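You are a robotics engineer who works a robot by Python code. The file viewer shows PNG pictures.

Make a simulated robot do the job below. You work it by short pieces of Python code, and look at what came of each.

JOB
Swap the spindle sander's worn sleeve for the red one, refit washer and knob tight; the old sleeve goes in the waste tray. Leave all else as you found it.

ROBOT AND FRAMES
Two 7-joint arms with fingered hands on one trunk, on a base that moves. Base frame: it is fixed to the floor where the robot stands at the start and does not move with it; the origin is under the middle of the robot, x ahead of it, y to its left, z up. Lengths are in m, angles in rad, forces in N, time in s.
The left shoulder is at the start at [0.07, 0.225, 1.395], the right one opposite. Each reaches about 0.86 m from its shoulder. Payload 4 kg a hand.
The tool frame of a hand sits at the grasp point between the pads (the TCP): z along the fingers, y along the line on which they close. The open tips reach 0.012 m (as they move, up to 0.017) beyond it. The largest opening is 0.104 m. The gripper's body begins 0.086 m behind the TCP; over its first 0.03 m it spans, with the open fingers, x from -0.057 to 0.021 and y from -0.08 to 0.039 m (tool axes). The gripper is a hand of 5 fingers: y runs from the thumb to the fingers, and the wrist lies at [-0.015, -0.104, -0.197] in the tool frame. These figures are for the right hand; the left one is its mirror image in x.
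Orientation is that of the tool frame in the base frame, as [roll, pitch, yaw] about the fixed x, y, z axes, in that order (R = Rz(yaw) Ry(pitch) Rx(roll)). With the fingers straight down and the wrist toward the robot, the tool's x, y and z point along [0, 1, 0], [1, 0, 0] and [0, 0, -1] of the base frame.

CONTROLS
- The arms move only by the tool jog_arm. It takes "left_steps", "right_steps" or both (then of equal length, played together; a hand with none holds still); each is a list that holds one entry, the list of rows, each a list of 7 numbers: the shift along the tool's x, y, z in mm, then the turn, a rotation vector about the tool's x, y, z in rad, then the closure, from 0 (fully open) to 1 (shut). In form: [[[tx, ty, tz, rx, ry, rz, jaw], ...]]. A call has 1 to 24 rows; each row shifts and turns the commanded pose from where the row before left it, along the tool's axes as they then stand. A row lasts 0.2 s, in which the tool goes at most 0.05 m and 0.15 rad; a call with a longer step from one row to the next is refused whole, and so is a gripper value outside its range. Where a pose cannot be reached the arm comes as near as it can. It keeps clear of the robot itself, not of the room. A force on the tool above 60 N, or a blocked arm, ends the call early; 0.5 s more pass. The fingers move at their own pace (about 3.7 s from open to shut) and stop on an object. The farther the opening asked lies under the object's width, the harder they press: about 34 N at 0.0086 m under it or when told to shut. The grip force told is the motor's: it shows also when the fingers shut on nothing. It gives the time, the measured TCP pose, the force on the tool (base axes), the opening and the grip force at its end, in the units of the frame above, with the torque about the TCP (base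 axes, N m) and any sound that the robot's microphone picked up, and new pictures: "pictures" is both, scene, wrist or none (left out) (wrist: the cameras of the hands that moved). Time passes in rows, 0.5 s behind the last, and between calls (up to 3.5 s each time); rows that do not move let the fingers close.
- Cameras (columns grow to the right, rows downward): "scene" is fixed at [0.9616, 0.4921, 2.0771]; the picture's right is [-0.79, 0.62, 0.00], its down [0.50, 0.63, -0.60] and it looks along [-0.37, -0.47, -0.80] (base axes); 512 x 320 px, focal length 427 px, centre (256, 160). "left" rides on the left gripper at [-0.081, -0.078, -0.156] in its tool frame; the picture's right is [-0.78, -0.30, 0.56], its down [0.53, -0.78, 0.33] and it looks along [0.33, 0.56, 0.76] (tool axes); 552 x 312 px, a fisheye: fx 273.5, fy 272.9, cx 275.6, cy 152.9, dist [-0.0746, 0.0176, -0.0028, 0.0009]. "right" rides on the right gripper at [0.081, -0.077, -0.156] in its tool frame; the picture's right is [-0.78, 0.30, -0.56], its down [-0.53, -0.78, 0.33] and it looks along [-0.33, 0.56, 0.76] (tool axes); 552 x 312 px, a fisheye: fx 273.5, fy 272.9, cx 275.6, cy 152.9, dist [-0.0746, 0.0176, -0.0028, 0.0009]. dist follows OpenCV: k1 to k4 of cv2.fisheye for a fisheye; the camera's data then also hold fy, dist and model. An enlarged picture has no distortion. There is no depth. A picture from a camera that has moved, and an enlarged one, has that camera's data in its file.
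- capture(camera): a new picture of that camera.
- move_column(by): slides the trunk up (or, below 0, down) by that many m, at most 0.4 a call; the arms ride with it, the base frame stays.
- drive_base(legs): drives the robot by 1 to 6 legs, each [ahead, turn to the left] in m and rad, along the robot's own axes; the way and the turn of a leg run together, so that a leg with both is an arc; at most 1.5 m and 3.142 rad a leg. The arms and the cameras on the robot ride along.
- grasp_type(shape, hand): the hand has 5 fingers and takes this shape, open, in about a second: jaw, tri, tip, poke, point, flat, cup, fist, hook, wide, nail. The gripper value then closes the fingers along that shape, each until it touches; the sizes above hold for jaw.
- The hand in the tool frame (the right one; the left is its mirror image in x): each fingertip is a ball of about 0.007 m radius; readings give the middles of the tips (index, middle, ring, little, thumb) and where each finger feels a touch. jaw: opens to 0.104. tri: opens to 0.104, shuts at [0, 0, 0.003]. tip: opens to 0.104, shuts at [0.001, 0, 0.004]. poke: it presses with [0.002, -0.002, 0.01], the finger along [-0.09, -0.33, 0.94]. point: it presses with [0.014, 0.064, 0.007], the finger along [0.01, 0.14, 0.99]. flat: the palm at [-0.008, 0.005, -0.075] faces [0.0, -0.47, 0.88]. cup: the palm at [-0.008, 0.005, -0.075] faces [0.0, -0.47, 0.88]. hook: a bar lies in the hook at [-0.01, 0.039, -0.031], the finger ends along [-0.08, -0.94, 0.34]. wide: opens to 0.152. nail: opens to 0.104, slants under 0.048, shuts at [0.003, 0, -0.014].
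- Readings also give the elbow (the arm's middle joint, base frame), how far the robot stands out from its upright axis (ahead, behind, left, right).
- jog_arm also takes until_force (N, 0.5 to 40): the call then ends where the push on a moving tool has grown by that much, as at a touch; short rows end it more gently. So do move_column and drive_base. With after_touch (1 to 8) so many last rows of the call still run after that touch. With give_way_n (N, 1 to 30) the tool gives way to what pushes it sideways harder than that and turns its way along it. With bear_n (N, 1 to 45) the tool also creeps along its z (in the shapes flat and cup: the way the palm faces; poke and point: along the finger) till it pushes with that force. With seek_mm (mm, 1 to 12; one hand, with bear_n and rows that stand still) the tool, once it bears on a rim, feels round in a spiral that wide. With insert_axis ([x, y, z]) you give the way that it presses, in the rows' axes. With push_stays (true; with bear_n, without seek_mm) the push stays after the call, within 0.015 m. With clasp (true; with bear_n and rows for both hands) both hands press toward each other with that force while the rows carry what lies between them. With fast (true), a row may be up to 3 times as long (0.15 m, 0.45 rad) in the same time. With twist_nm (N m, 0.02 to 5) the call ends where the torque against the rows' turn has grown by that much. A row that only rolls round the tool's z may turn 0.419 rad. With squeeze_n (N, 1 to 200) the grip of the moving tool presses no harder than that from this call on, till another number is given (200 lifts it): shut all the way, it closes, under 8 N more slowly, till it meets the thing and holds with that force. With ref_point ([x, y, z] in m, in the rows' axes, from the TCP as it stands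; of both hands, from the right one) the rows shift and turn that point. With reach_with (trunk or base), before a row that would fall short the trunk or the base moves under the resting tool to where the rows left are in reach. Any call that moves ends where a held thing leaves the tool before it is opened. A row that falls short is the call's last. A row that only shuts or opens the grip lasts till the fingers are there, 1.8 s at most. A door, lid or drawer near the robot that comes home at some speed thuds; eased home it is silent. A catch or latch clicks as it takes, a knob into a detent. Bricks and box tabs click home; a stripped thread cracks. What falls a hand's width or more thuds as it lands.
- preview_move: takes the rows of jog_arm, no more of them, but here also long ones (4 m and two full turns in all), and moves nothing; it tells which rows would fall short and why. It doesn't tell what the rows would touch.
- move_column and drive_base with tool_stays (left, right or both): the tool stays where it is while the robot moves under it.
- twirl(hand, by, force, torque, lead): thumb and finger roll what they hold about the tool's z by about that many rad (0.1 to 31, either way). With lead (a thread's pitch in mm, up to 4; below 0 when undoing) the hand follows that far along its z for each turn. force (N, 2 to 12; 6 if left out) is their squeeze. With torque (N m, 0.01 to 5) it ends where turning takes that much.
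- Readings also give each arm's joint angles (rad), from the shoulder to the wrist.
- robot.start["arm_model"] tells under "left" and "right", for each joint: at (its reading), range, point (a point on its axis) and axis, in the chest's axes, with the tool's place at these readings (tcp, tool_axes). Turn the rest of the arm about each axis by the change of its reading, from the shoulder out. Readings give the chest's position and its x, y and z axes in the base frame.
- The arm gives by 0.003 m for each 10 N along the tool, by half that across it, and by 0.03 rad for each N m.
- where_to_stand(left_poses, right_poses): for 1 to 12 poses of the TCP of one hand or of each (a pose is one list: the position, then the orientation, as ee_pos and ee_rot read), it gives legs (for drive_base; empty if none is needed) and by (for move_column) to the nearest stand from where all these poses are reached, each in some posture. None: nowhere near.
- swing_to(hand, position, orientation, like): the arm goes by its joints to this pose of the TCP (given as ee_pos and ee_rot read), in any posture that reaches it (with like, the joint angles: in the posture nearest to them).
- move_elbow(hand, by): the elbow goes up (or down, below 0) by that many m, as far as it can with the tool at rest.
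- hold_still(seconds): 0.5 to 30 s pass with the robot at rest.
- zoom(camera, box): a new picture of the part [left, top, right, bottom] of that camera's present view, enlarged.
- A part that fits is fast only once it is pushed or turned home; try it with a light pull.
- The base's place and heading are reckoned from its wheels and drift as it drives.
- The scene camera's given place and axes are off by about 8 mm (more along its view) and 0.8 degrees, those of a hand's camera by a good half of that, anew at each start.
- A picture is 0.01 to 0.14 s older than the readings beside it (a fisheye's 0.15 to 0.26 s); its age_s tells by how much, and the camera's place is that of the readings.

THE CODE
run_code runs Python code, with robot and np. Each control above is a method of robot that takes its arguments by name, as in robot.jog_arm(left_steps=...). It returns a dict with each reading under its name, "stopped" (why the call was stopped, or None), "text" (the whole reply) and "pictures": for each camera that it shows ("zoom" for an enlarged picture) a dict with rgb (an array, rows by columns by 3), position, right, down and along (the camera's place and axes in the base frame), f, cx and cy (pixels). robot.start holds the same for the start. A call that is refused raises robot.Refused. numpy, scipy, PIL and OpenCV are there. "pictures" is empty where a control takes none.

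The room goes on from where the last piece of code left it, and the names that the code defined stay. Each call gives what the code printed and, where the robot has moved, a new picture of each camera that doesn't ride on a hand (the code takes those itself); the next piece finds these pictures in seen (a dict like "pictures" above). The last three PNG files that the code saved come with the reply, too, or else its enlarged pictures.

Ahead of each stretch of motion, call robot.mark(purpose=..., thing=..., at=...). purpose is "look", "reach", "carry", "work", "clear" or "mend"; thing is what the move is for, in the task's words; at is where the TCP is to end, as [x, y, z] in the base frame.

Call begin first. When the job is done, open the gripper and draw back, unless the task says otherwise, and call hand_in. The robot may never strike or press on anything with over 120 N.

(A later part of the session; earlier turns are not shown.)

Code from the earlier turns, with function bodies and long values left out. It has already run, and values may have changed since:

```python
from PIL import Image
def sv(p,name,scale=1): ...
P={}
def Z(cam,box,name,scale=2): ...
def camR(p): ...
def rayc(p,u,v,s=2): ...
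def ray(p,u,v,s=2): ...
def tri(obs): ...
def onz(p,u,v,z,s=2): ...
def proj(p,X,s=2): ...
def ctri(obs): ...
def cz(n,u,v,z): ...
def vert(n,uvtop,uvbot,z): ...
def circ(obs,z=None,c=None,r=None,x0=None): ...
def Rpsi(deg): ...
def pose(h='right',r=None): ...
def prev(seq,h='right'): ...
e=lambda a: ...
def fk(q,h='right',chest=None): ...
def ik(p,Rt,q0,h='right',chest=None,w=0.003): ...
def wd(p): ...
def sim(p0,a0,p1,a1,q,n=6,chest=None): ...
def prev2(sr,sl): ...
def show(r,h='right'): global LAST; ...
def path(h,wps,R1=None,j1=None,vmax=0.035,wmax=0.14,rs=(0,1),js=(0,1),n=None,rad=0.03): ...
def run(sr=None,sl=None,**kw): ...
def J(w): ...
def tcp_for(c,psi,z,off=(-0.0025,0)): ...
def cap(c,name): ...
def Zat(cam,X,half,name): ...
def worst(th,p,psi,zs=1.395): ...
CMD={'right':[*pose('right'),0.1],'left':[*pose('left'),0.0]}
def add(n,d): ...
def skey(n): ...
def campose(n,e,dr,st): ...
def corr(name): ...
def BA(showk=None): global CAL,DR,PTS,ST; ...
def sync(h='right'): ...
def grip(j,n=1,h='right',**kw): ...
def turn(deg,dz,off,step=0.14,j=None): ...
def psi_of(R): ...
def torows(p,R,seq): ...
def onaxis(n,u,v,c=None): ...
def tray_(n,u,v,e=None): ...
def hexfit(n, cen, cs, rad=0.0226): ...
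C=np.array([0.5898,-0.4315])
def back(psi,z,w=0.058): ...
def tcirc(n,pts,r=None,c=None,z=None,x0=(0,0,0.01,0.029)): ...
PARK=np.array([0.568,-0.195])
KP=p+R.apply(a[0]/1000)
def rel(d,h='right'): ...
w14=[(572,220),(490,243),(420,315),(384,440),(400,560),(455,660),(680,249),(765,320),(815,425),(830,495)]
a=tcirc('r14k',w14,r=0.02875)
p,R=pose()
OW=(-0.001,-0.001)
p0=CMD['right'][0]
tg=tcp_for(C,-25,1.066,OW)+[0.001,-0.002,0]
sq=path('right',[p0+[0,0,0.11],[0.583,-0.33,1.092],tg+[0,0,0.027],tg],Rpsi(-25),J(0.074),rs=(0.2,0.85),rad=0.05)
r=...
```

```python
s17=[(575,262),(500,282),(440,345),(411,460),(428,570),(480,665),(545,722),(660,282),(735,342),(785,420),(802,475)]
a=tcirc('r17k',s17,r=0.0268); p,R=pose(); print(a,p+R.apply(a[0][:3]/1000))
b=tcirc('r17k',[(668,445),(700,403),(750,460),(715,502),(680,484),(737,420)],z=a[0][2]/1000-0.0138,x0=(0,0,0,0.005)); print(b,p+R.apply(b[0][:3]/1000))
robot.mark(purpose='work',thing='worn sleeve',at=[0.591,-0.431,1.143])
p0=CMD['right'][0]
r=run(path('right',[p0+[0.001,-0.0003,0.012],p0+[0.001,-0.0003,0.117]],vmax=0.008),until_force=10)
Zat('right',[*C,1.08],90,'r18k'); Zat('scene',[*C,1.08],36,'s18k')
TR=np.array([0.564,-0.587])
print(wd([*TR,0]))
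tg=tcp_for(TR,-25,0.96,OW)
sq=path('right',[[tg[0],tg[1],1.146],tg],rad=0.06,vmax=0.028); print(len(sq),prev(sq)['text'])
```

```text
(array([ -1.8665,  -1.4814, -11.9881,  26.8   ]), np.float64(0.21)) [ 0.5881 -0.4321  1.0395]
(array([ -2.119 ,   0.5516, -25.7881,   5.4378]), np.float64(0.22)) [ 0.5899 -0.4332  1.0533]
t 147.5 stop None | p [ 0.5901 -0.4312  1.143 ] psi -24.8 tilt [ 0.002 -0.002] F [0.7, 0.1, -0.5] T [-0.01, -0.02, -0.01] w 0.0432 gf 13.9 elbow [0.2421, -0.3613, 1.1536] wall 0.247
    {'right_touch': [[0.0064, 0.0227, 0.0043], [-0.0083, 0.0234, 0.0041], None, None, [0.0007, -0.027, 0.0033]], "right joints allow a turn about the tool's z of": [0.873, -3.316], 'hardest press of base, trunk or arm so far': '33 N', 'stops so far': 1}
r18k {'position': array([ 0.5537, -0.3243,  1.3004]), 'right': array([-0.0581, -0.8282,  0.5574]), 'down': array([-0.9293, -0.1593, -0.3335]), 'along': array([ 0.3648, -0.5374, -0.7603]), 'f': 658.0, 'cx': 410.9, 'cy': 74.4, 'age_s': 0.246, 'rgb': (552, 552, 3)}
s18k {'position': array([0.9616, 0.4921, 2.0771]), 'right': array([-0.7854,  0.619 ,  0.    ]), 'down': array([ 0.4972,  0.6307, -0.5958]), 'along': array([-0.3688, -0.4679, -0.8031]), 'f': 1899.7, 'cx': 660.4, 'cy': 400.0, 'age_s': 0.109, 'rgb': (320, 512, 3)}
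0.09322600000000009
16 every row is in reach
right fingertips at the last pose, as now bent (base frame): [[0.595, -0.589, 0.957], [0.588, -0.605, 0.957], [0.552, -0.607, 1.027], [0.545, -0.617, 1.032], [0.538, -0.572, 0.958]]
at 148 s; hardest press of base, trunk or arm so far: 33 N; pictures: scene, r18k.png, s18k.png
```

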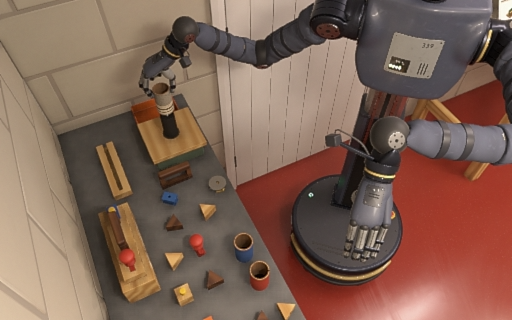

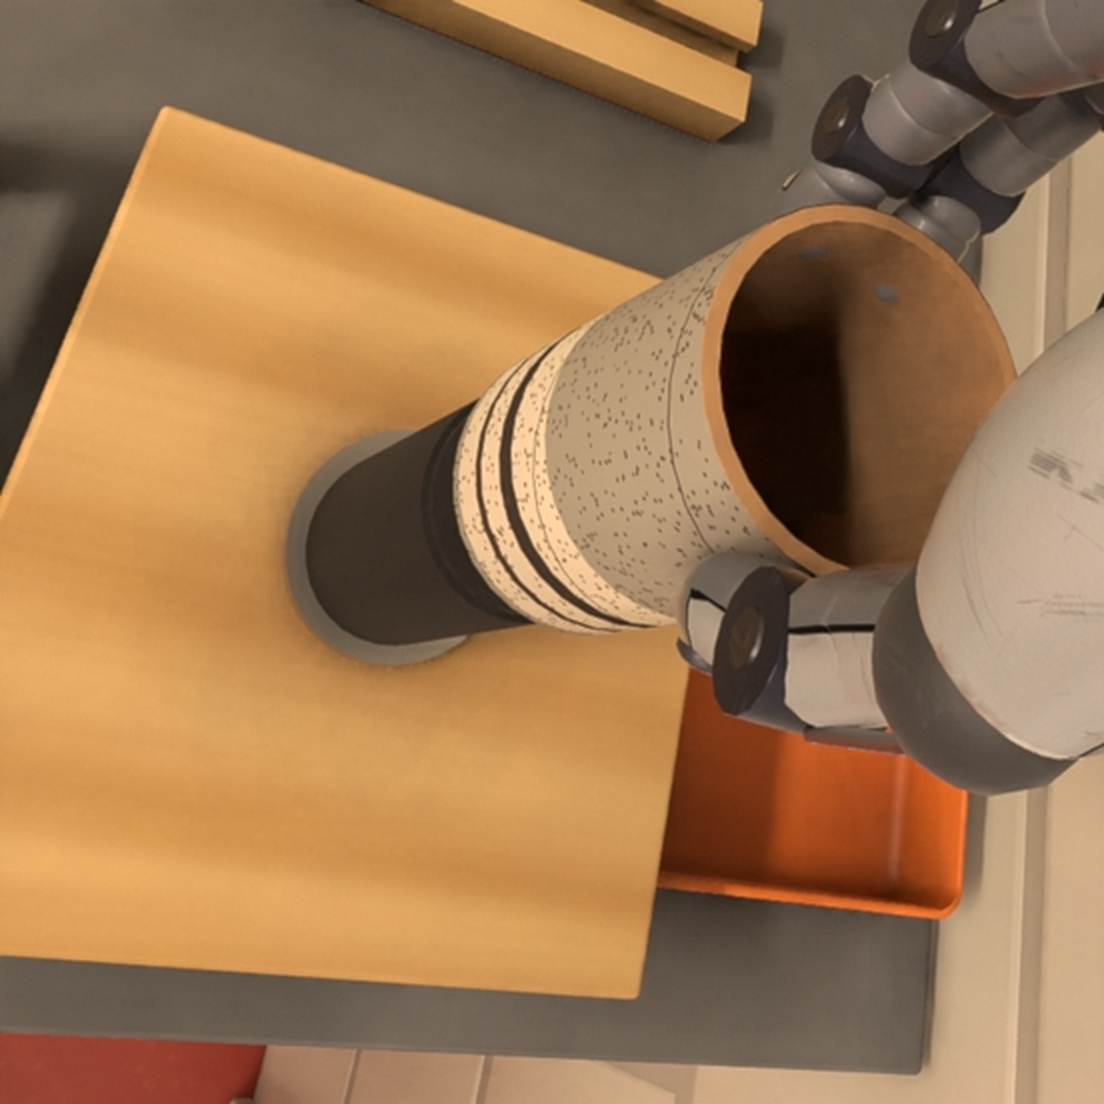

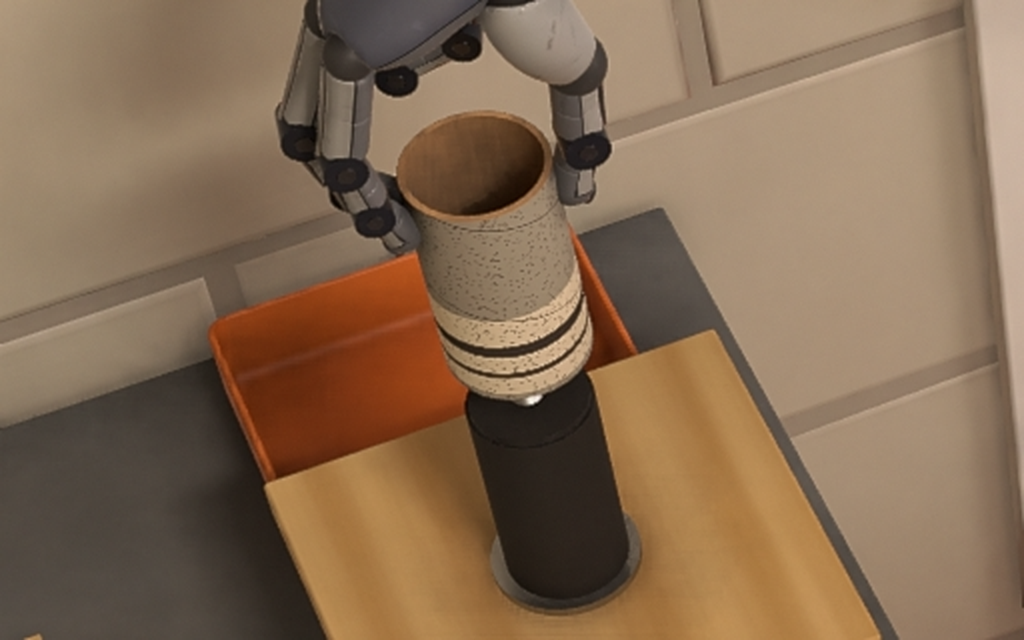

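```python
SPOSE=pose(); sync()
robot.mark(purpose='carry',thing='worn sleeve',at=[float(TR[0]),float(TR[1]),0.942])
tg=tcp_for(TR,-25,0.96,OW)
r=run(path('right',[[tg[0],tg[1],1.148],tg],Rpsi(-25),rad=0.06,vmax=0.028))
if not r['stopped']:
    r=run(path('right',[tg-[0,0,0.028]],vmax=0.003),until_force=2.5)
cap('right','r19'); Zat('scene',[*TR,0.95],36,'s19k')
```

```text
t 151.2 stop None | p [ 0.5667 -0.5858  0.9597] psi -24.8 tilt [ 0.003 -0.   ] F [0.7, -0.2, -0.8] T [-0.01, 0.04, 0.03] w 0.042 gf 14.7 elbow [0.235, -0.3513, 1.1412] wall 0.255
    {'right_touch': [[0.0067, 0.022, 0.0043], [-0.0081, 0.0227, 0.0039], None, None, [0.0001, -0.0275, 0.0031]], "right joints allow a turn about the tool's z of": [2.094, -0.873], 'hardest press of base, trunk or arm so far': '33 N', 'stops so far': 1}
t 153.8 stop stopped in row 10 (right hand): the force on the tool changed by as much as was asked; the commanded pose now lies on the row's line, as far along as the tool got | p [ 0.5671 -0.5865  0.9418] psi -24.8 tilt [ 0.002 -0.002] F [0.6, 0.0, 1.0] T [-0.01, 0.04, -0.02] w 0.0425 gf 13.7 elbow [0.2362, -0.3484, 1.1396] wall 0.258
    {'right_touch': [[0.0059, 0.0219, 0.0036], [-0.0082, 0.0225, 0.0032], None, None, [0.0003, -0.0283, 0.0024]], "right joints allow a turn about the tool's z of": [1.92, -0.873], 'hardest press of base, trunk or arm so far': '33 N', 'stops so far': 1, 'stopped in row 10 (right hand)': "the force on the tool changed by as much as was asked; the commanded pose now lies on the row's line, as far along as the tool got"}
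s19k {'position': array([0.9616, 0.4921, 2.0771]), 'right': array([-0.7854,  0.619 ,  0.    ]), 'down': array([ 0.4972,  0.6307, -0.5958]), 'along': array([-0.3688, -0.4679, -0.8031]), 'f': 1899.7, 'cx': 709.3, 'cy': 413.3, 'age_s': 0.099, 'rgb': (320, 512, 3)}
at 154 s; hardest press of base, trunk or arm so far: 33 N; pictures: scene, r19.png, s19k.png
```

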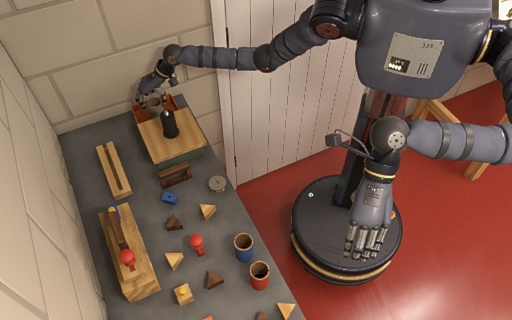

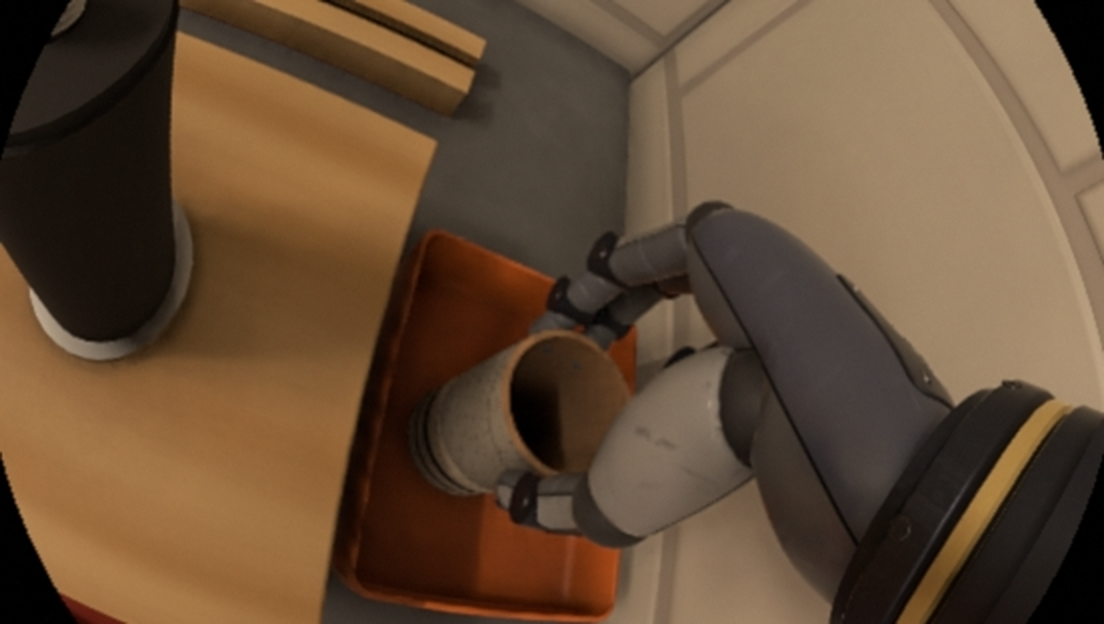

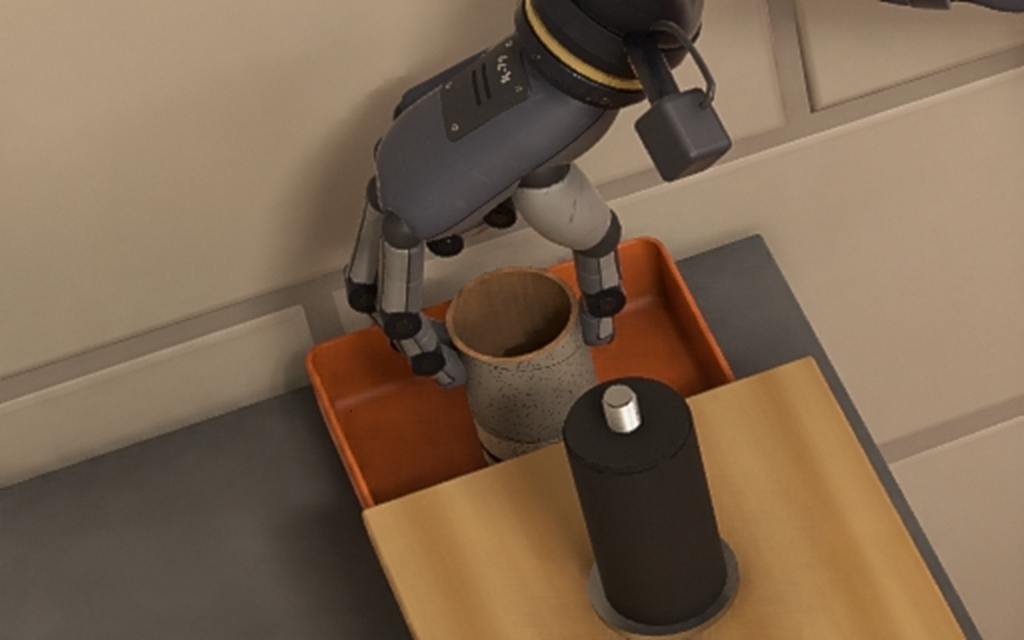

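```python
RED=np.array([0.6635,0.1445]); p0=CMD['right'][0]
tg=tcp_for(RED,10,0.98,OW)
CMD['right'][2]=J(0.072)
sq=path('right',[[p0[0],p0[1]+0.003,1.11],[0.60,-0.33,1.11],[tg[0],tg[1],1.02],tg],Rpsi(10),J(0.076),rs=(0.3,0.85),rad=0.06,vmax=0.049,n=24)
print(len(sq),max(np.linalg.norm(r_[:3]) for r_ in torows(CMD['right'][0],CMD['right'][1],sq)))
t=prev(sq)['text']; print(t[:200])
print(prev([(sq[12][0],sq[12][1],0.3),sq[-1],(tg-[0,0,0.045],Rpsi(10),0.3),(tg+[0,0,0.08],Rpsi(10),0.3),([0.63,-0.1,1.13],Rpsi(0),0.3)])['text'][:200])
```

```text
24 51.115917190217054
every row is in reach
right fingertips at the last pose, as now bent (base frame): [[0.69, 0.159, 0.978], [0.695, 0.142, 0.978], [0.667, 0.12, 1.048], [0.667, 0.108, 1.053], [0.634, 0.14, 0.979]]
every row is in reach
right fingertips at the last pose, as now bent (base frame): [[0.657, -0.091, 1.128], [0.659, -0.108, 1.128], [0.627, -0.126, 1.198], [0.625, -0.138, 1.203], [0.598, -0.1, 1.129]
at 154 s; hardest press of base, trunk or arm so far: 33 N; pictures: scene
```

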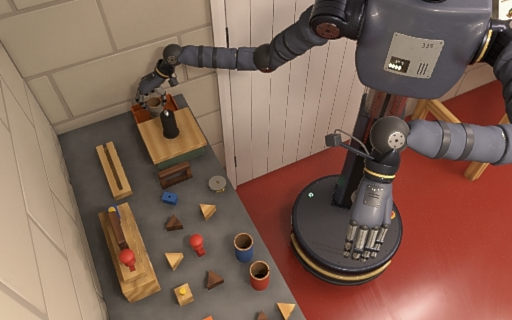

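```python
robot.mark(purpose='clear',thing='worn sleeve',at=[float(p0[0]),float(p0[1]),1.02])
r=grip(J(0.072),1)
robot.mark(purpose='reach',thing='red sleeve',at=[0.6635,0.1445,0.938])
sq=path('right',[p0+[0,0.003,0.07],[0.572,-0.55,1.105],[0.60,-0.35,1.105],[tg[0],tg[1]-0.01,1.01],tg],Rpsi(10),J(0.076),rs=(0.3,0.85),rad=0.05,n=24)
m=max(np.linalg.norm(r_[:3]) for r_ in torows(CMD['right'][0],CMD['right'][1],sq)); print(m)
if m<50 and r['right_gripper_width']>0.066: r=run(sq)
Zat('right',[*RED,0.93],80,'r20k'); Zat('scene',[*TR,0.93],30,'s20t')
```

```text
t 155.3 stop None | p [ 0.5668 -0.5864  0.9422] psi -24.8 tilt [ 0.002 -0.002] F [0.1, -0.5, 0.1] T [-0.02, 0.02, 0.0] w 0.0752 gf 0.1 elbow [0.2347, -0.347, 1.1378] wall 0.259
    {'left_mean force': [-0.05, -0.06, 0.17], 'right_mean force': [-0.05, -0.14, 0.55], "right joints allow a turn about the tool's z of": [1.92, -0.873], 'hardest press of base, trunk or arm so far': '33 N', 'stops so far': 1}
49.132706013392486
t 160.5 stop None | p [0.6661 0.1447 0.983 ] psi 9.6 tilt [0.001 0.003] F [0.4, 0.2, 0.6] T [0.01, -0.02, -0.02] w 0.0774 gf 0.0 elbow [0.3618, -0.1106, 1.1181] wall 0.517
    {"right joints allow a turn about the tool's z of": [1.571, -2.094], 'hardest press of base, trunk or arm so far': '33 N', 'stops so far': 1}
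r20k {'position': array([0.5738, 0.2111, 1.1399]), 'right': array([ 0.4228, -0.7171,  0.5541]), 'down': array([-0.6749, -0.6572, -0.3356]), 'along': array([ 0.6048, -0.2321, -0.7618]), 'f': 772.2, 'cx': 409.7, 'cy': 57.8, 'age_s': 0.243, 'rgb': (552, 552, 3)}
s20t {'position': array([0.9616, 0.4921, 2.0771]), 'right': array([-0.7854,  0.619 ,  0.    ]), 'down': array([ 0.4972,  0.6307, -0.5958]), 'along': array([-0.3688, -0.4679, -0.8031]), 'f': 2279.6, 'cx': 794.7, 'cy': 442.7, 'age_s': 0.073, 'rgb': (320, 512, 3)}
at 160 s; hardest press of base, trunk or arm so far: 33 N; pictures: scene, r20k.png, s20t.png
```

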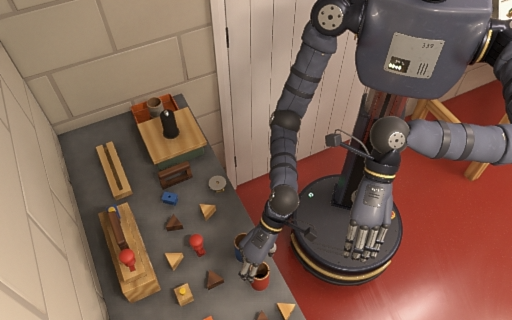

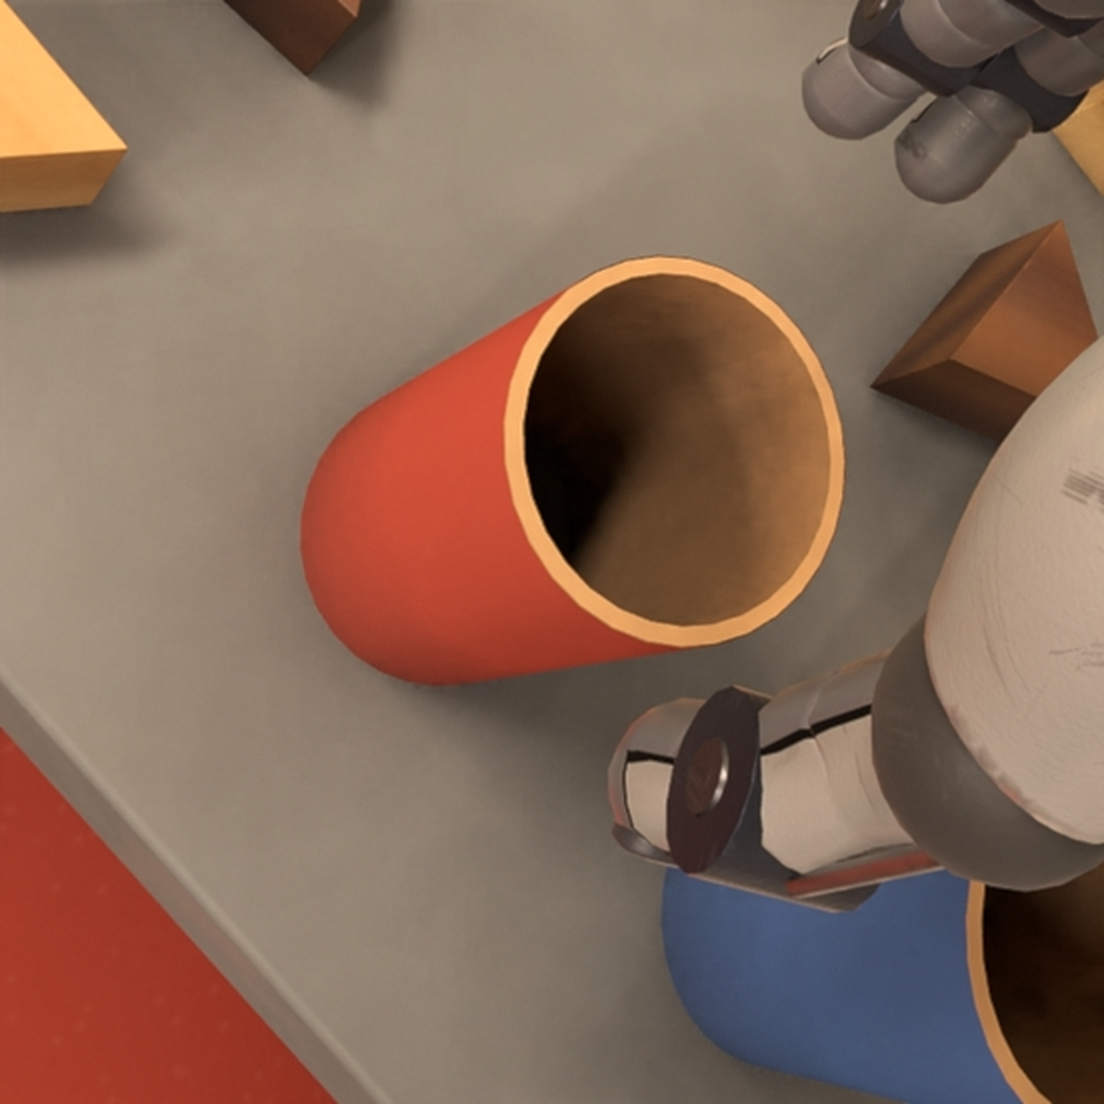

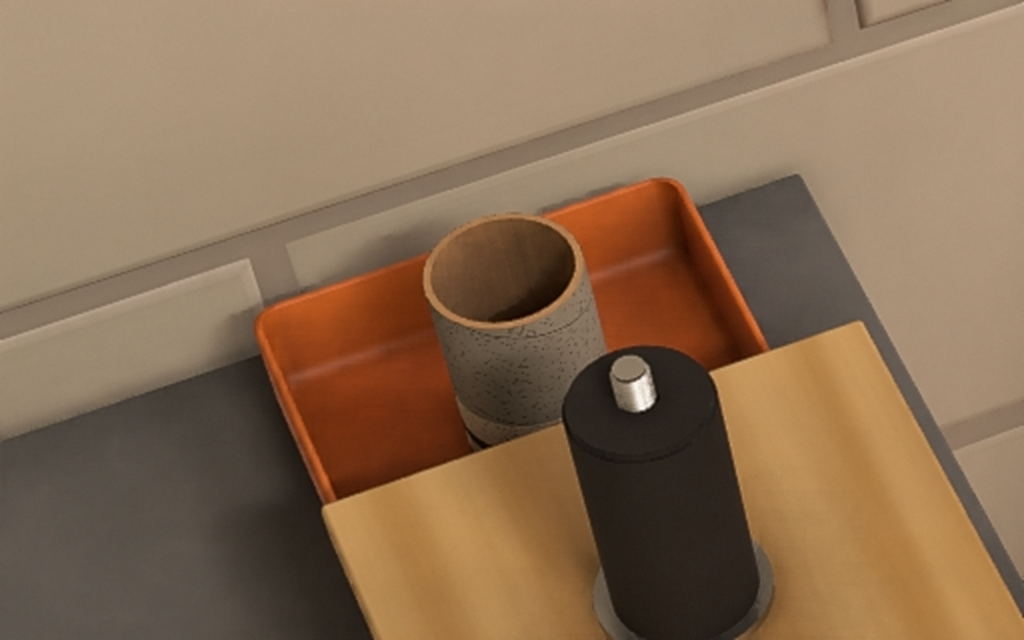

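```python
s20=[(662,257),(590,275),(535,330),(504,440),(520,530),(570,600),(680,647),(760,628),(820,565),(845,460),(828,375),(790,315),(730,272)]
a=tcirc('r20k',s20,r=0.0268); p,R=pose(); print(a,p+R.apply(a[0][:3]/1000))
b=tcirc('r20k',[(301,535),(315,465),(350,418),(318,610),(365,663),(430,685)],r=0.0268,z=a[0][2]/1000+0.089); print(b)
d=a[0][:3]-np.array([-1.6,-1.0,-12.5]); print(d)
if np.abs(d[:2]).max()<8 and 38<d[2]<52:
    r=run(path('right',[rel([d[0],d[1],20]),rel(d)],None,J(0.064),vmax=0.012,js=(0.5,1)))
    if not r['stopped']: r=grip(1.0,1,squeeze_n=12)
Zat('right',[*RED,0.93],80,'r21k'); Zat('scene',[*RED,0.93],36,'s21k')
```

```text
(array([ 0.5171, -0.5604, 31.759 , 26.8   ]), np.float64(0.35)) [0.6655 0.1452 0.9512]
(array([ -0.0876,  -0.5175, 120.759 ,  26.8   ]), np.float64(0.24))
[ 2.1171  0.4396 44.259 ]
t 161.9 stop None | p [0.6664 0.1475 0.9398] psi 9.6 tilt [0.001 0.003] F [0.2, -0.3, 1.1] T [0.0, -0.02, 0.0] w 0.0599 gf 0.1 elbow [0.3504, -0.109, 1.113] wall 0.516
    {"right joints allow a turn about the tool's z of": [1.396, -1.92], 'hardest press of base, trunk or arm so far': '33 N', 'stops so far': 1}
t 163.4 stop None | p [0.6663 0.1474 0.9399] psi 9.6 tilt [0.001 0.003] F [0.2, -1.0, 0.7] T [-0.01, -0.02, -0.04] w 0.0438 gf 12.3 elbow [0.3504, -0.109, 1.113] wall 0.516
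    {'left_mean force': [0.05, -0.03, -0.12], 'right_mean force': [-0.09, -0.11, 0.12], 'right_touch': [[0.0061, 0.0244, 0.0038], [-0.0083, 0.0251, 0.0041], None, None, [-0.0003, -0.0259, 0.0025]], "right joints allow a turn about the tool's z of": [1.396, -1.92], 'hardest press of base, trunk or arm so far': '33 N', 'stops so far': 1}
r21k {'position': array([0.5753, 0.2133, 1.0957]), 'right': array([ 0.423 , -0.7167,  0.5544]), 'down': array([-0.675 , -0.6574, -0.3349]), 'along': array([ 0.6045, -0.2326, -0.7618]), 'f': 809.2, 'cx': 308.0, 'cy': 75.9, 'age_s': 0.246, 'rgb': (552, 552, 3)}
s21k {'position': array([0.9616, 0.4921, 2.0771]), 'right': array([-0.7854,  0.619 ,  0.    ]), 'down': array([ 0.4972,  0.6307, -0.5958]), 'along': array([-0.3688, -0.4679, -0.8031]), 'f': 1899.7, 'cx': 238.2, 'cy': -346.7, 'age_s': 0.109, 'rgb': (320, 512, 3)}
at 163 s; hardest press of base, trunk or arm so far: 33 N; pictures: scene, r21k.png, s21k.png
```

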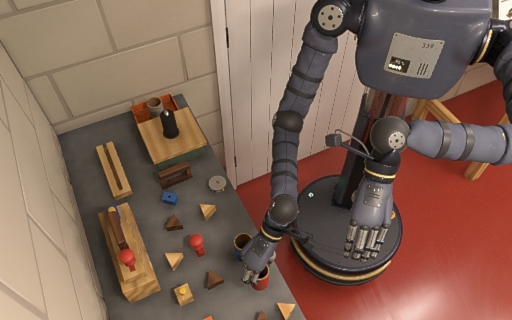

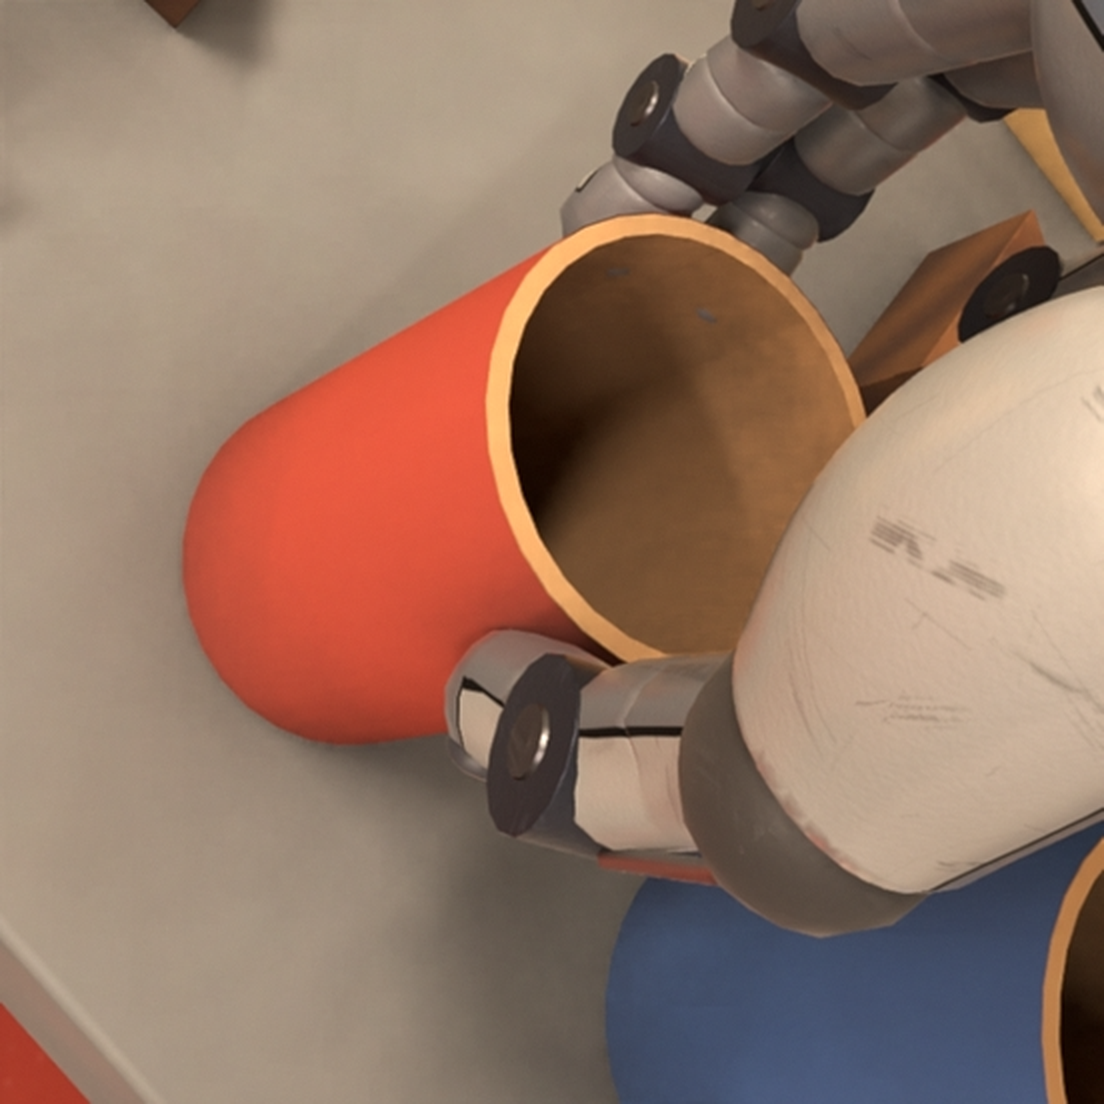

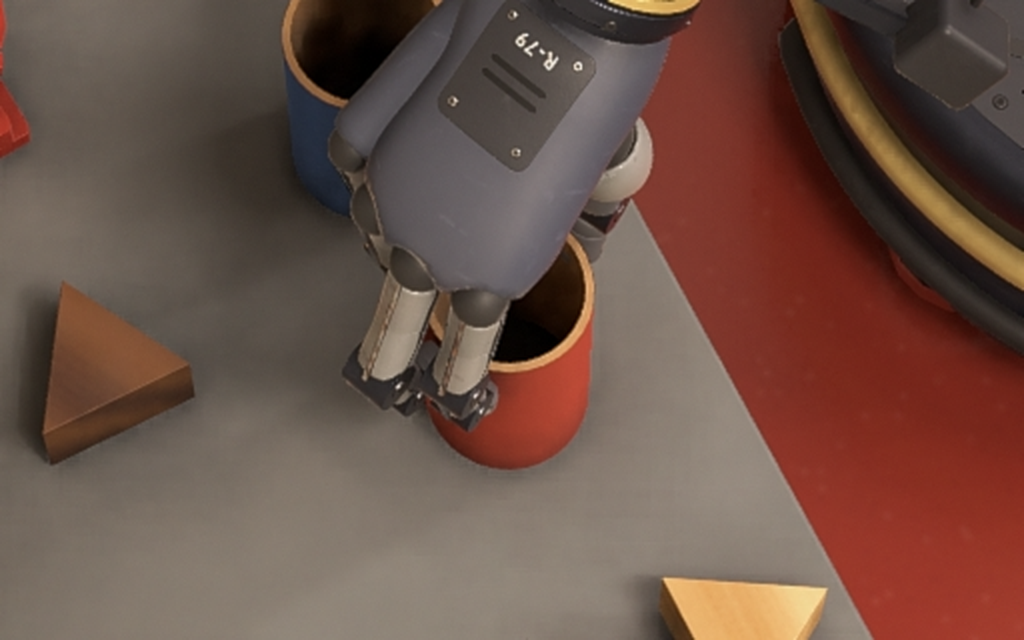

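```python
robot.mark(purpose='carry',thing='red sleeve',at=[0.590,-0.4312,1.028])
p0=CMD['right'][0]; print(p0-pose()[0])
tg=np.array([0.5895,-0.4315,1.141])
sq=path('right',[p0+[0,0,0.13],[0.625,-0.15,1.15],tg+[0,0.015,0.014],tg],Rpsi(-25),rs=(0.25,0.85),rad=0.045,vmax=0.042)
print(len(sq)); r=run(sq)
Zat('right',[*C,1.08],90,'r22k'); Zat('scene',[*C,1.08],36,'s22k')
```

```text
[-0.0019  0.0004 -0.0042]
23
t 168.3 stop None | p [ 0.5914 -0.4326  1.1405] psi -24.9 tilt [-0.002  0.006] F [0.2, 0.0, 0.0] T [0.03, 0.01, -0.01] w 0.0437 gf 12.0 elbow [0.2563, -0.34, 1.1372] wall 0.271
    {'right_touch': [[0.0059, 0.0241, 0.0039], [-0.0083, 0.0247, 0.0037], None, None, [-0.0002, -0.0263, 0.003]], "right joints allow a turn about the tool's z of": [0.873, -3.316], 'hardest press of base, trunk or arm so far': '33 N', 'stops so far': 1}
r22k {'position': array([ 0.5526, -0.3266,  1.2971]), 'right': array([-0.0581, -0.8314,  0.5526]), 'down': array([-0.9299, -0.1565, -0.3331]), 'along': array([ 0.3633, -0.5332, -0.764 ]), 'f': 661.6, 'cx': 410.9, 'cy': 80.3, 'age_s': 0.235, 'rgb': (552, 552, 3)}
s22k {'position': array([0.9616, 0.4921, 2.0771]), 'right': array([-0.7854,  0.619 ,  0.    ]), 'down': array([ 0.4972,  0.6307, -0.5958]), 'along': array([-0.3688, -0.4679, -0.8031]), 'f': 1899.7, 'cx': 660.4, 'cy': 400.0, 'age_s': 0.065, 'rgb': (320, 512, 3)}
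at 168 s; hardest press of base, trunk or arm so far: 33 N; pictures: scene, r22k.png, s22k.png
```

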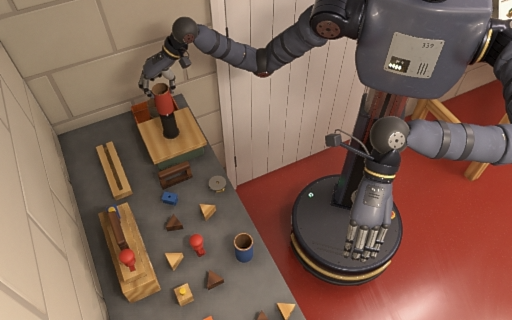

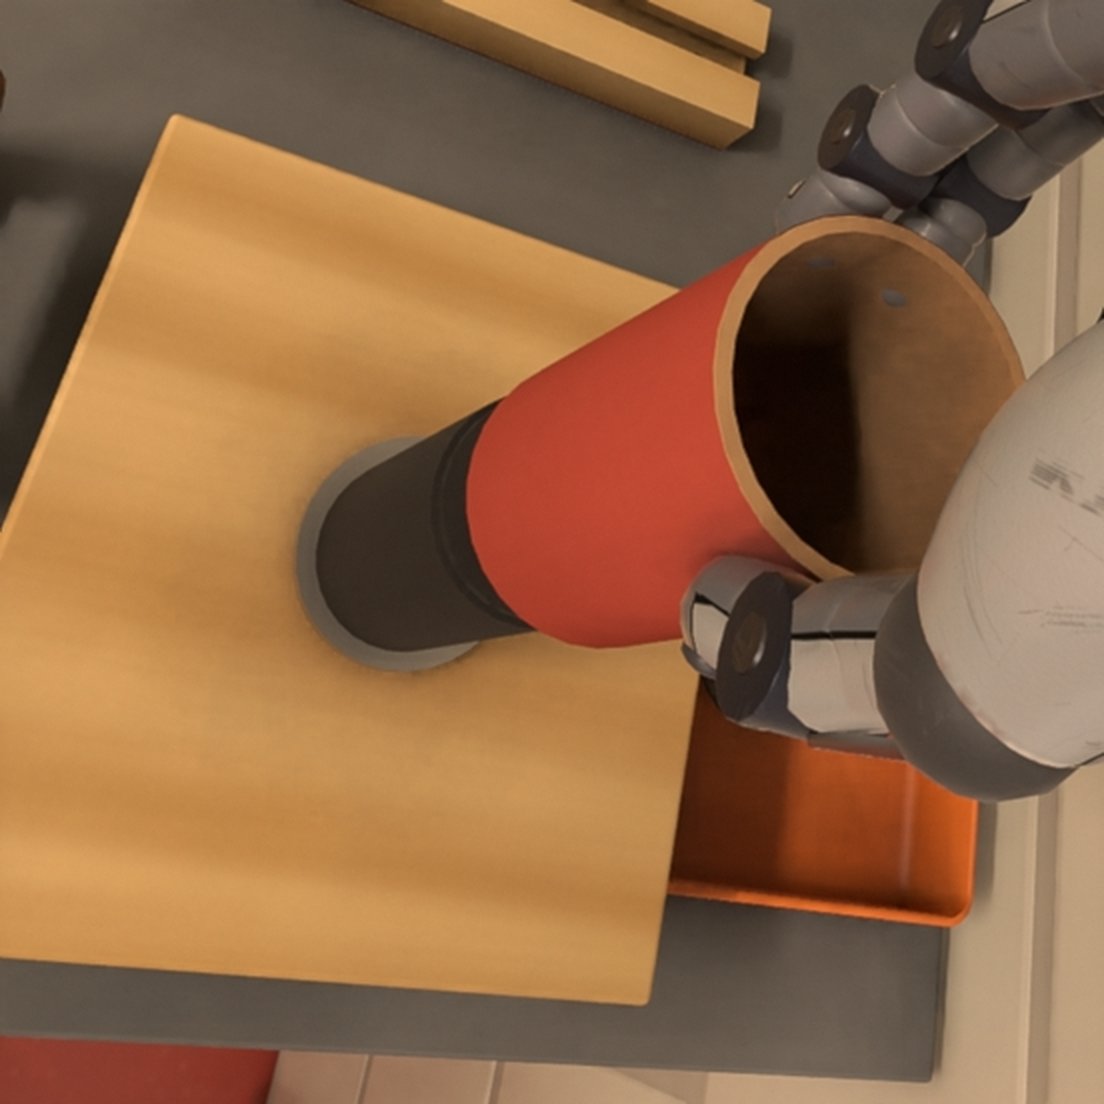

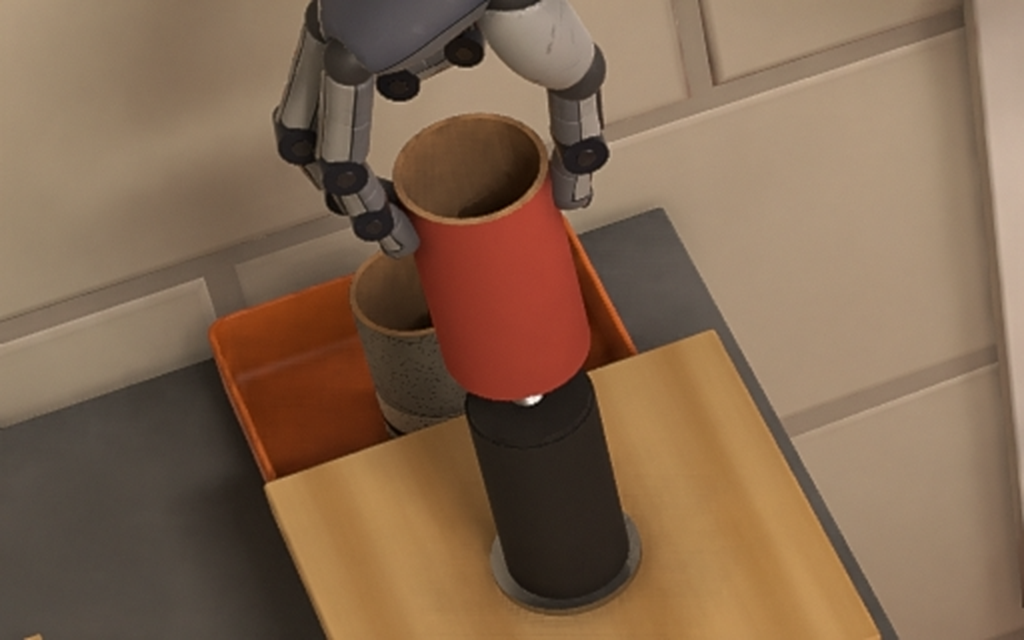

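```python
a=tcirc('r22k',[(855,216),(790,228),(738,280),(713,380),(727,465),(770,535),(820,578),(920,234),(985,297),(1025,380)],r=0.0268); print('top',a)
b=tcirc('r22k',[(467,495),(478,437),(505,396),(480,565),(520,620),(595,647)],r=0.0268,z=a[0][2]/1000+0.089); print('bottom',b)
p,R=pose()
f_=tcirc('r22k',[(296,560),(315,495),(370,446),(310,620),(350,660),(400,672),(470,650)],z=p[2]-0.9505); print('flange',f_,p+R.apply(f_[0][:3]/1000))
print('drum foot',tcirc('r22k',[(316,560),(330,512),(360,476),(326,606),(355,638),(400,651)],z=p[2]-0.9505))
print('drum top',tcirc('r22k',[(432,497),(443,450),(465,418),(445,560),(480,605)],z=p[2]-1.0375,r=0.0232))
print('axis in tool',R.inv().apply(np.array([*C,1.04])-p))
a0=tcirc('r18k',[(840,204),(775,219),(725,270),(702,365),(716,455),(760,528),(815,574),(905,222),(975,285),(1017,375)],r=0.0268); print('old top',a0)
print('old bottom',tcirc('r18k',[(453,485),(463,430),(490,389),(467,555),(510,610),(585,633)],r=0.0268,z=a0[0][2]/1000+0.089))
print('old flange',tcirc('r18k',[(286,555),(305,490),(360,440),(300,612),(340,652),(390,665),(460,644)],z=SPOSE[0][2]-0.9505))
im=np.asarray(P['r22k']['rgb']).astype(float)[170:340,190:330]
Image.fromarray((255*(im/255)**0.5).astype(np.uint8)).resize((840,1020),Image.LANCZOS).save('tmp.png')
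```

```text
top (array([ -3.4556,   0.0399, -10.7583,  26.8   ]), np.float64(0.44))
bottom (array([-3.8342, -1.0124, 78.2417, 26.8   ]), np.float64(0.2))
flange (array([ -3.2459,   0.3789, 190.    ,  28.7463]), np.float64(0.18)) [ 0.5899 -0.4346  0.9505]
drum foot (array([ -2.9304,  -0.3631, 190.    ,  23.3366]), np.float64(0.31))
drum top (array([ -1.3014,   0.4503, 103.    ,  23.2   ]), np.float64(0.31))
axis in tool [-0.0001 -0.0015  0.1005]
old top (array([ -1.8578,  -1.3675, -11.1032,  26.8   ]), np.float64(0.45))
old bottom (array([-1.386 , -2.4719, 77.8968, 26.8   ]), np.float64(0.38))
old flange (array([ -2.0934,  -1.7551, 192.5   ,  28.8842]), np.float64(0.17))
at 168 s; hardest press of base, trunk or arm so far: 33 N; pictures: tmp.png
```

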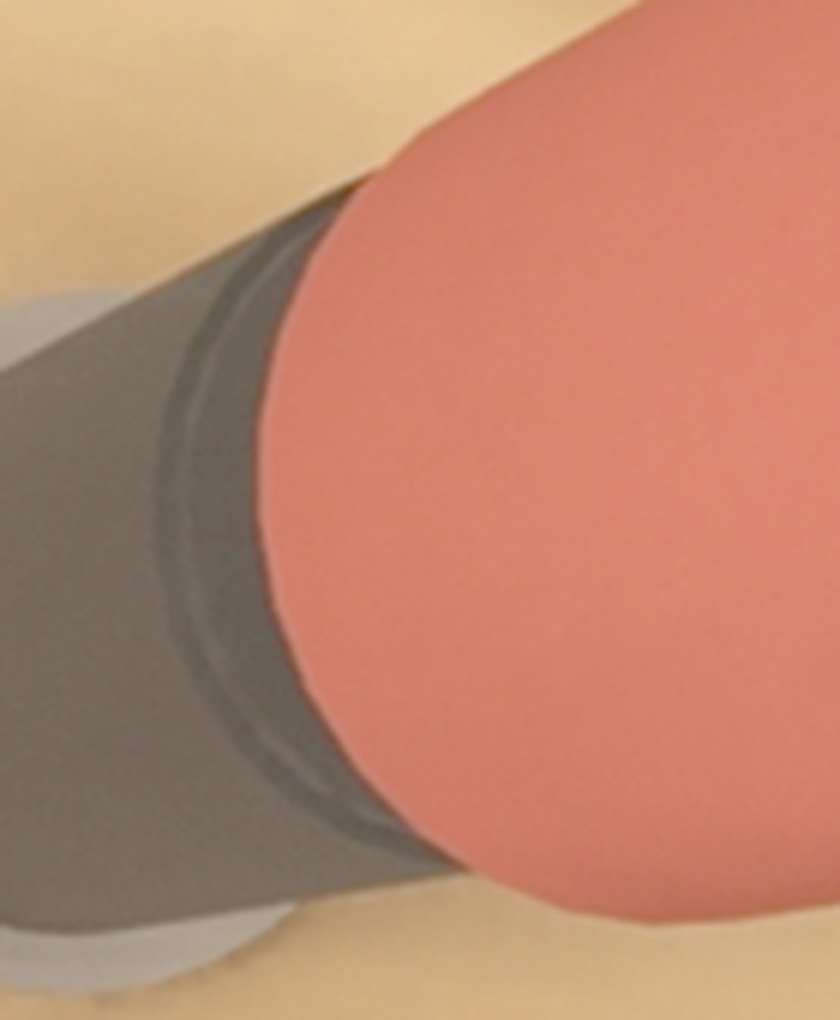

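```python
q=rel([1.5,0.9,0]); dz=pose()[0][2]-1.022
sq=path('right',[q-[0,0,0.015],q-[0,0,dz]],vmax=0.007); print(len(sq))
r=run(sq,until_force=5)
Zat('right',[*C,1.03],80,'r23k'); Zat('scene',[*C,1.04],27,'s23k')
```

```text
23
t 170.8 stop stopped in row 9 (right hand): the force on the tool changed by as much as was asked; the commanded pose now lies on the row's line, as far along as the tool got | p [ 0.5914 -0.4312  1.1123] psi -24.9 tilt [-0.003  0.006] F [-0.4, -0.4, -0.1] T [0.02, -0.01, 0.0] w 0.0436 gf 12.1 elbow [0.2469, -0.3282, 1.1298] wall 0.280
    {'right_touch': [[0.0059, 0.0237, 0.004], [-0.0079, 0.0257, 0.0047], None, None, [0.0001, -0.0259, 0.0029]], "right joints allow a turn about the tool's z of": [3.491, -3.316], 'hardest press of base, trunk or arm so far': '33 N', 'stops so far': 1, 'stopped in row 9 (right hand)': "the force on the tool changed by as much as was asked; the commanded pose now lies on the row's line, as far along as the tool got"}
r23k {'position': array([ 0.555 , -0.3264,  1.269 ]), 'right': array([-0.0566, -0.8312,  0.5532]), 'down': array([-0.9304, -0.157 , -0.3311]), 'along': array([ 0.3621, -0.5334, -0.7645]), 'f': 746.1, 'cx': 454.5, 'cy': 44.8, 'age_s': 0.247, 'rgb': (552, 552, 3)}
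s23k {'position': array([0.9616, 0.4921, 2.0771]), 'right': array([-0.7854,  0.619 ,  0.    ]), 'down': array([ 0.4972,  0.6307, -0.5958]), 'along': array([-0.3688, -0.4679, -0.8031]), 'f': 2532.9, 'cx': 783.4, 'cy': 432.6, 'age_s': 0.111, 'rgb': (320, 512, 3)}
at 171 s; hardest press of base, trunk or arm so far: 33 N; pictures: scene, r23k.png, s23k.png
```

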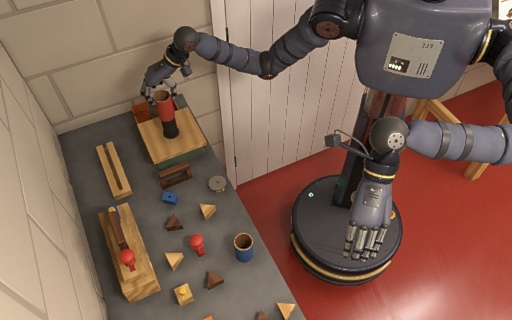

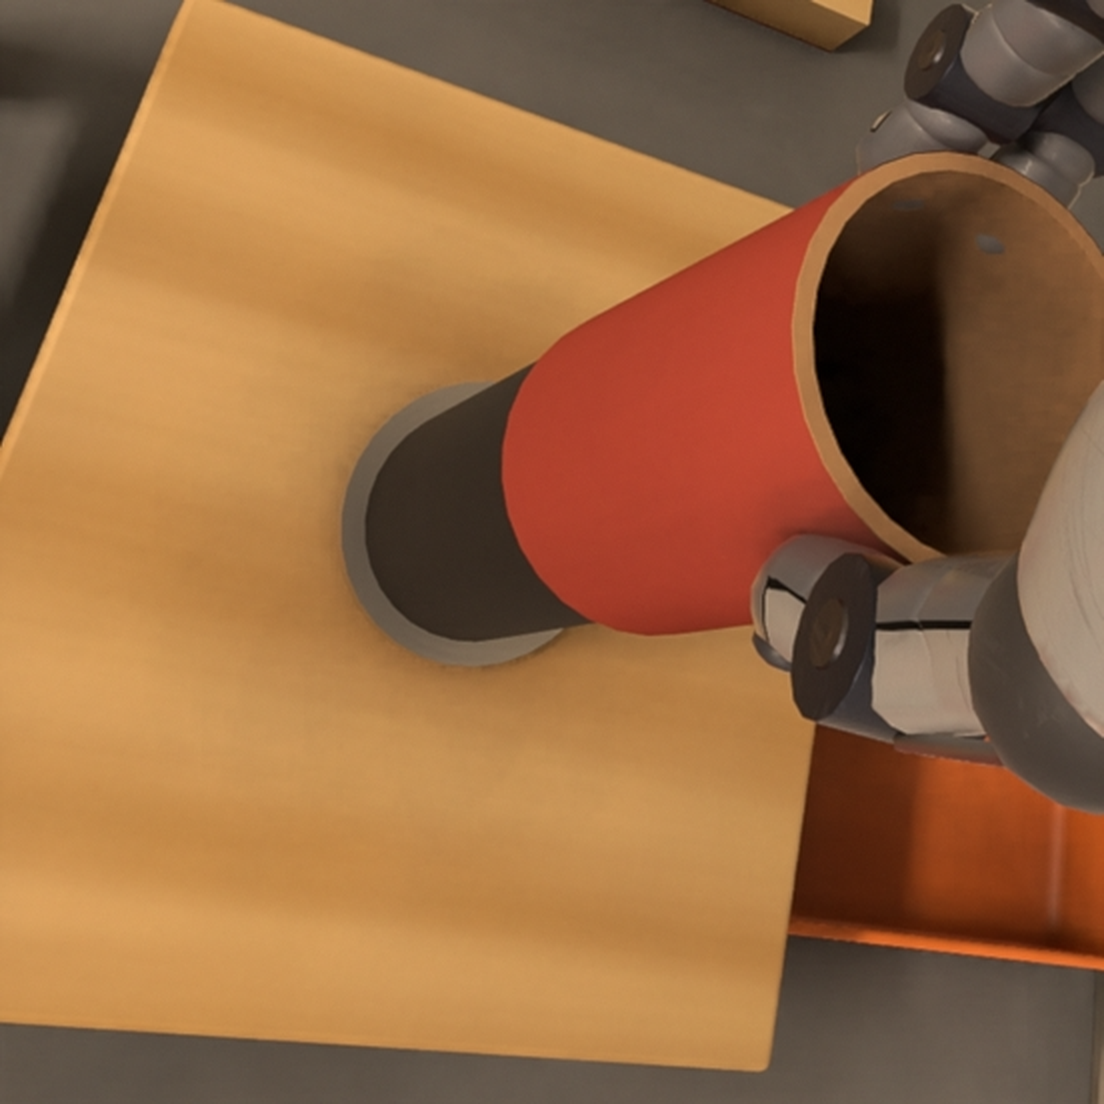

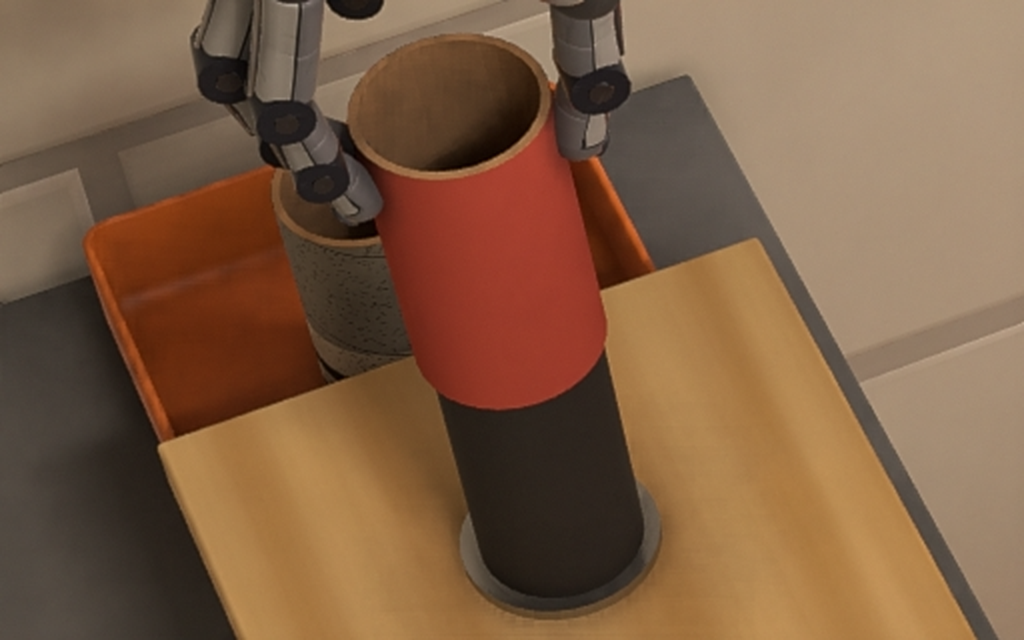

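```python
b=tcirc('r23k',[(502,465),(514,398),(545,352),(517,543),(562,604),(648,635)],r=0.0268,z=0.0782); print('bottom',b)
p,R=pose(); print(tcirc('r23k',[(366,525),(382,467),(418,425),(378,583),(415,625),(470,641)],z=p[2]-0.9505))
q=rel([-0.5,-0.7,0]); dz=p[2]-1.022
sq=path('right',[q-[0,0,0.015],q-[0,0,dz]],vmax=0.006); print(len(sq))
r=run(sq,until_force=6)
Zat('right',[*C,1.03],80,'r24k'); Zat('scene',[*C,1.04],27,'s24k')
```

```text
bottom (array([-2.5667, -1.0127, 78.2   , 26.8   ]), np.float64(0.2))
(array([ -1.8306,  -1.1664, 161.8   ,  23.9841]), np.float64(0.13))
21
t 175.6 stop None | p [ 0.5901 -0.4301  1.0275] psi -25.0 tilt [0.005 0.002] F [0.7, 0.8, 3.9] T [-0.08, -0.02, -0.01] w 0.0436 gf 11.8 elbow [0.218, -0.3001, 1.1057] wall 0.302
    {'right_touch': [[0.0053, 0.0239, 0.0041], [-0.0079, 0.0251, 0.0044], None, None, [0.0003, -0.0253, 0.0035]], "right joints allow a turn about the tool's z of": [3.491, -3.142], 'hardest press of base, trunk or arm so far': '33 N', 'stops so far': 1}
r24k {'position': array([ 0.5529, -0.3238,  1.1849]), 'right': array([-0.0606, -0.8296,  0.5552]), 'down': array([-0.928 , -0.1581, -0.3375]), 'along': array([ 0.3677, -0.5357, -0.7602]), 'f': 820.9, 'cx': 274.4, 'cy': 101.0, 'age_s': 0.249, 'rgb': (552, 552, 3)}
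s24k {'position': array([0.9616, 0.4921, 2.0771]), 'right': array([-0.7854,  0.619 ,  0.    ]), 'down': array([ 0.4972,  0.6307, -0.5958]), 'along': array([-0.3688, -0.4679, -0.8031]), 'f': 2532.9, 'cx': 783.4, 'cy': 432.6, 'age_s': 0.112, 'rgb': (320, 512, 3)}
at 176 s; hardest press of base, trunk or arm so far: 33 N; pictures: scene, r24k.png, s24k.png
```

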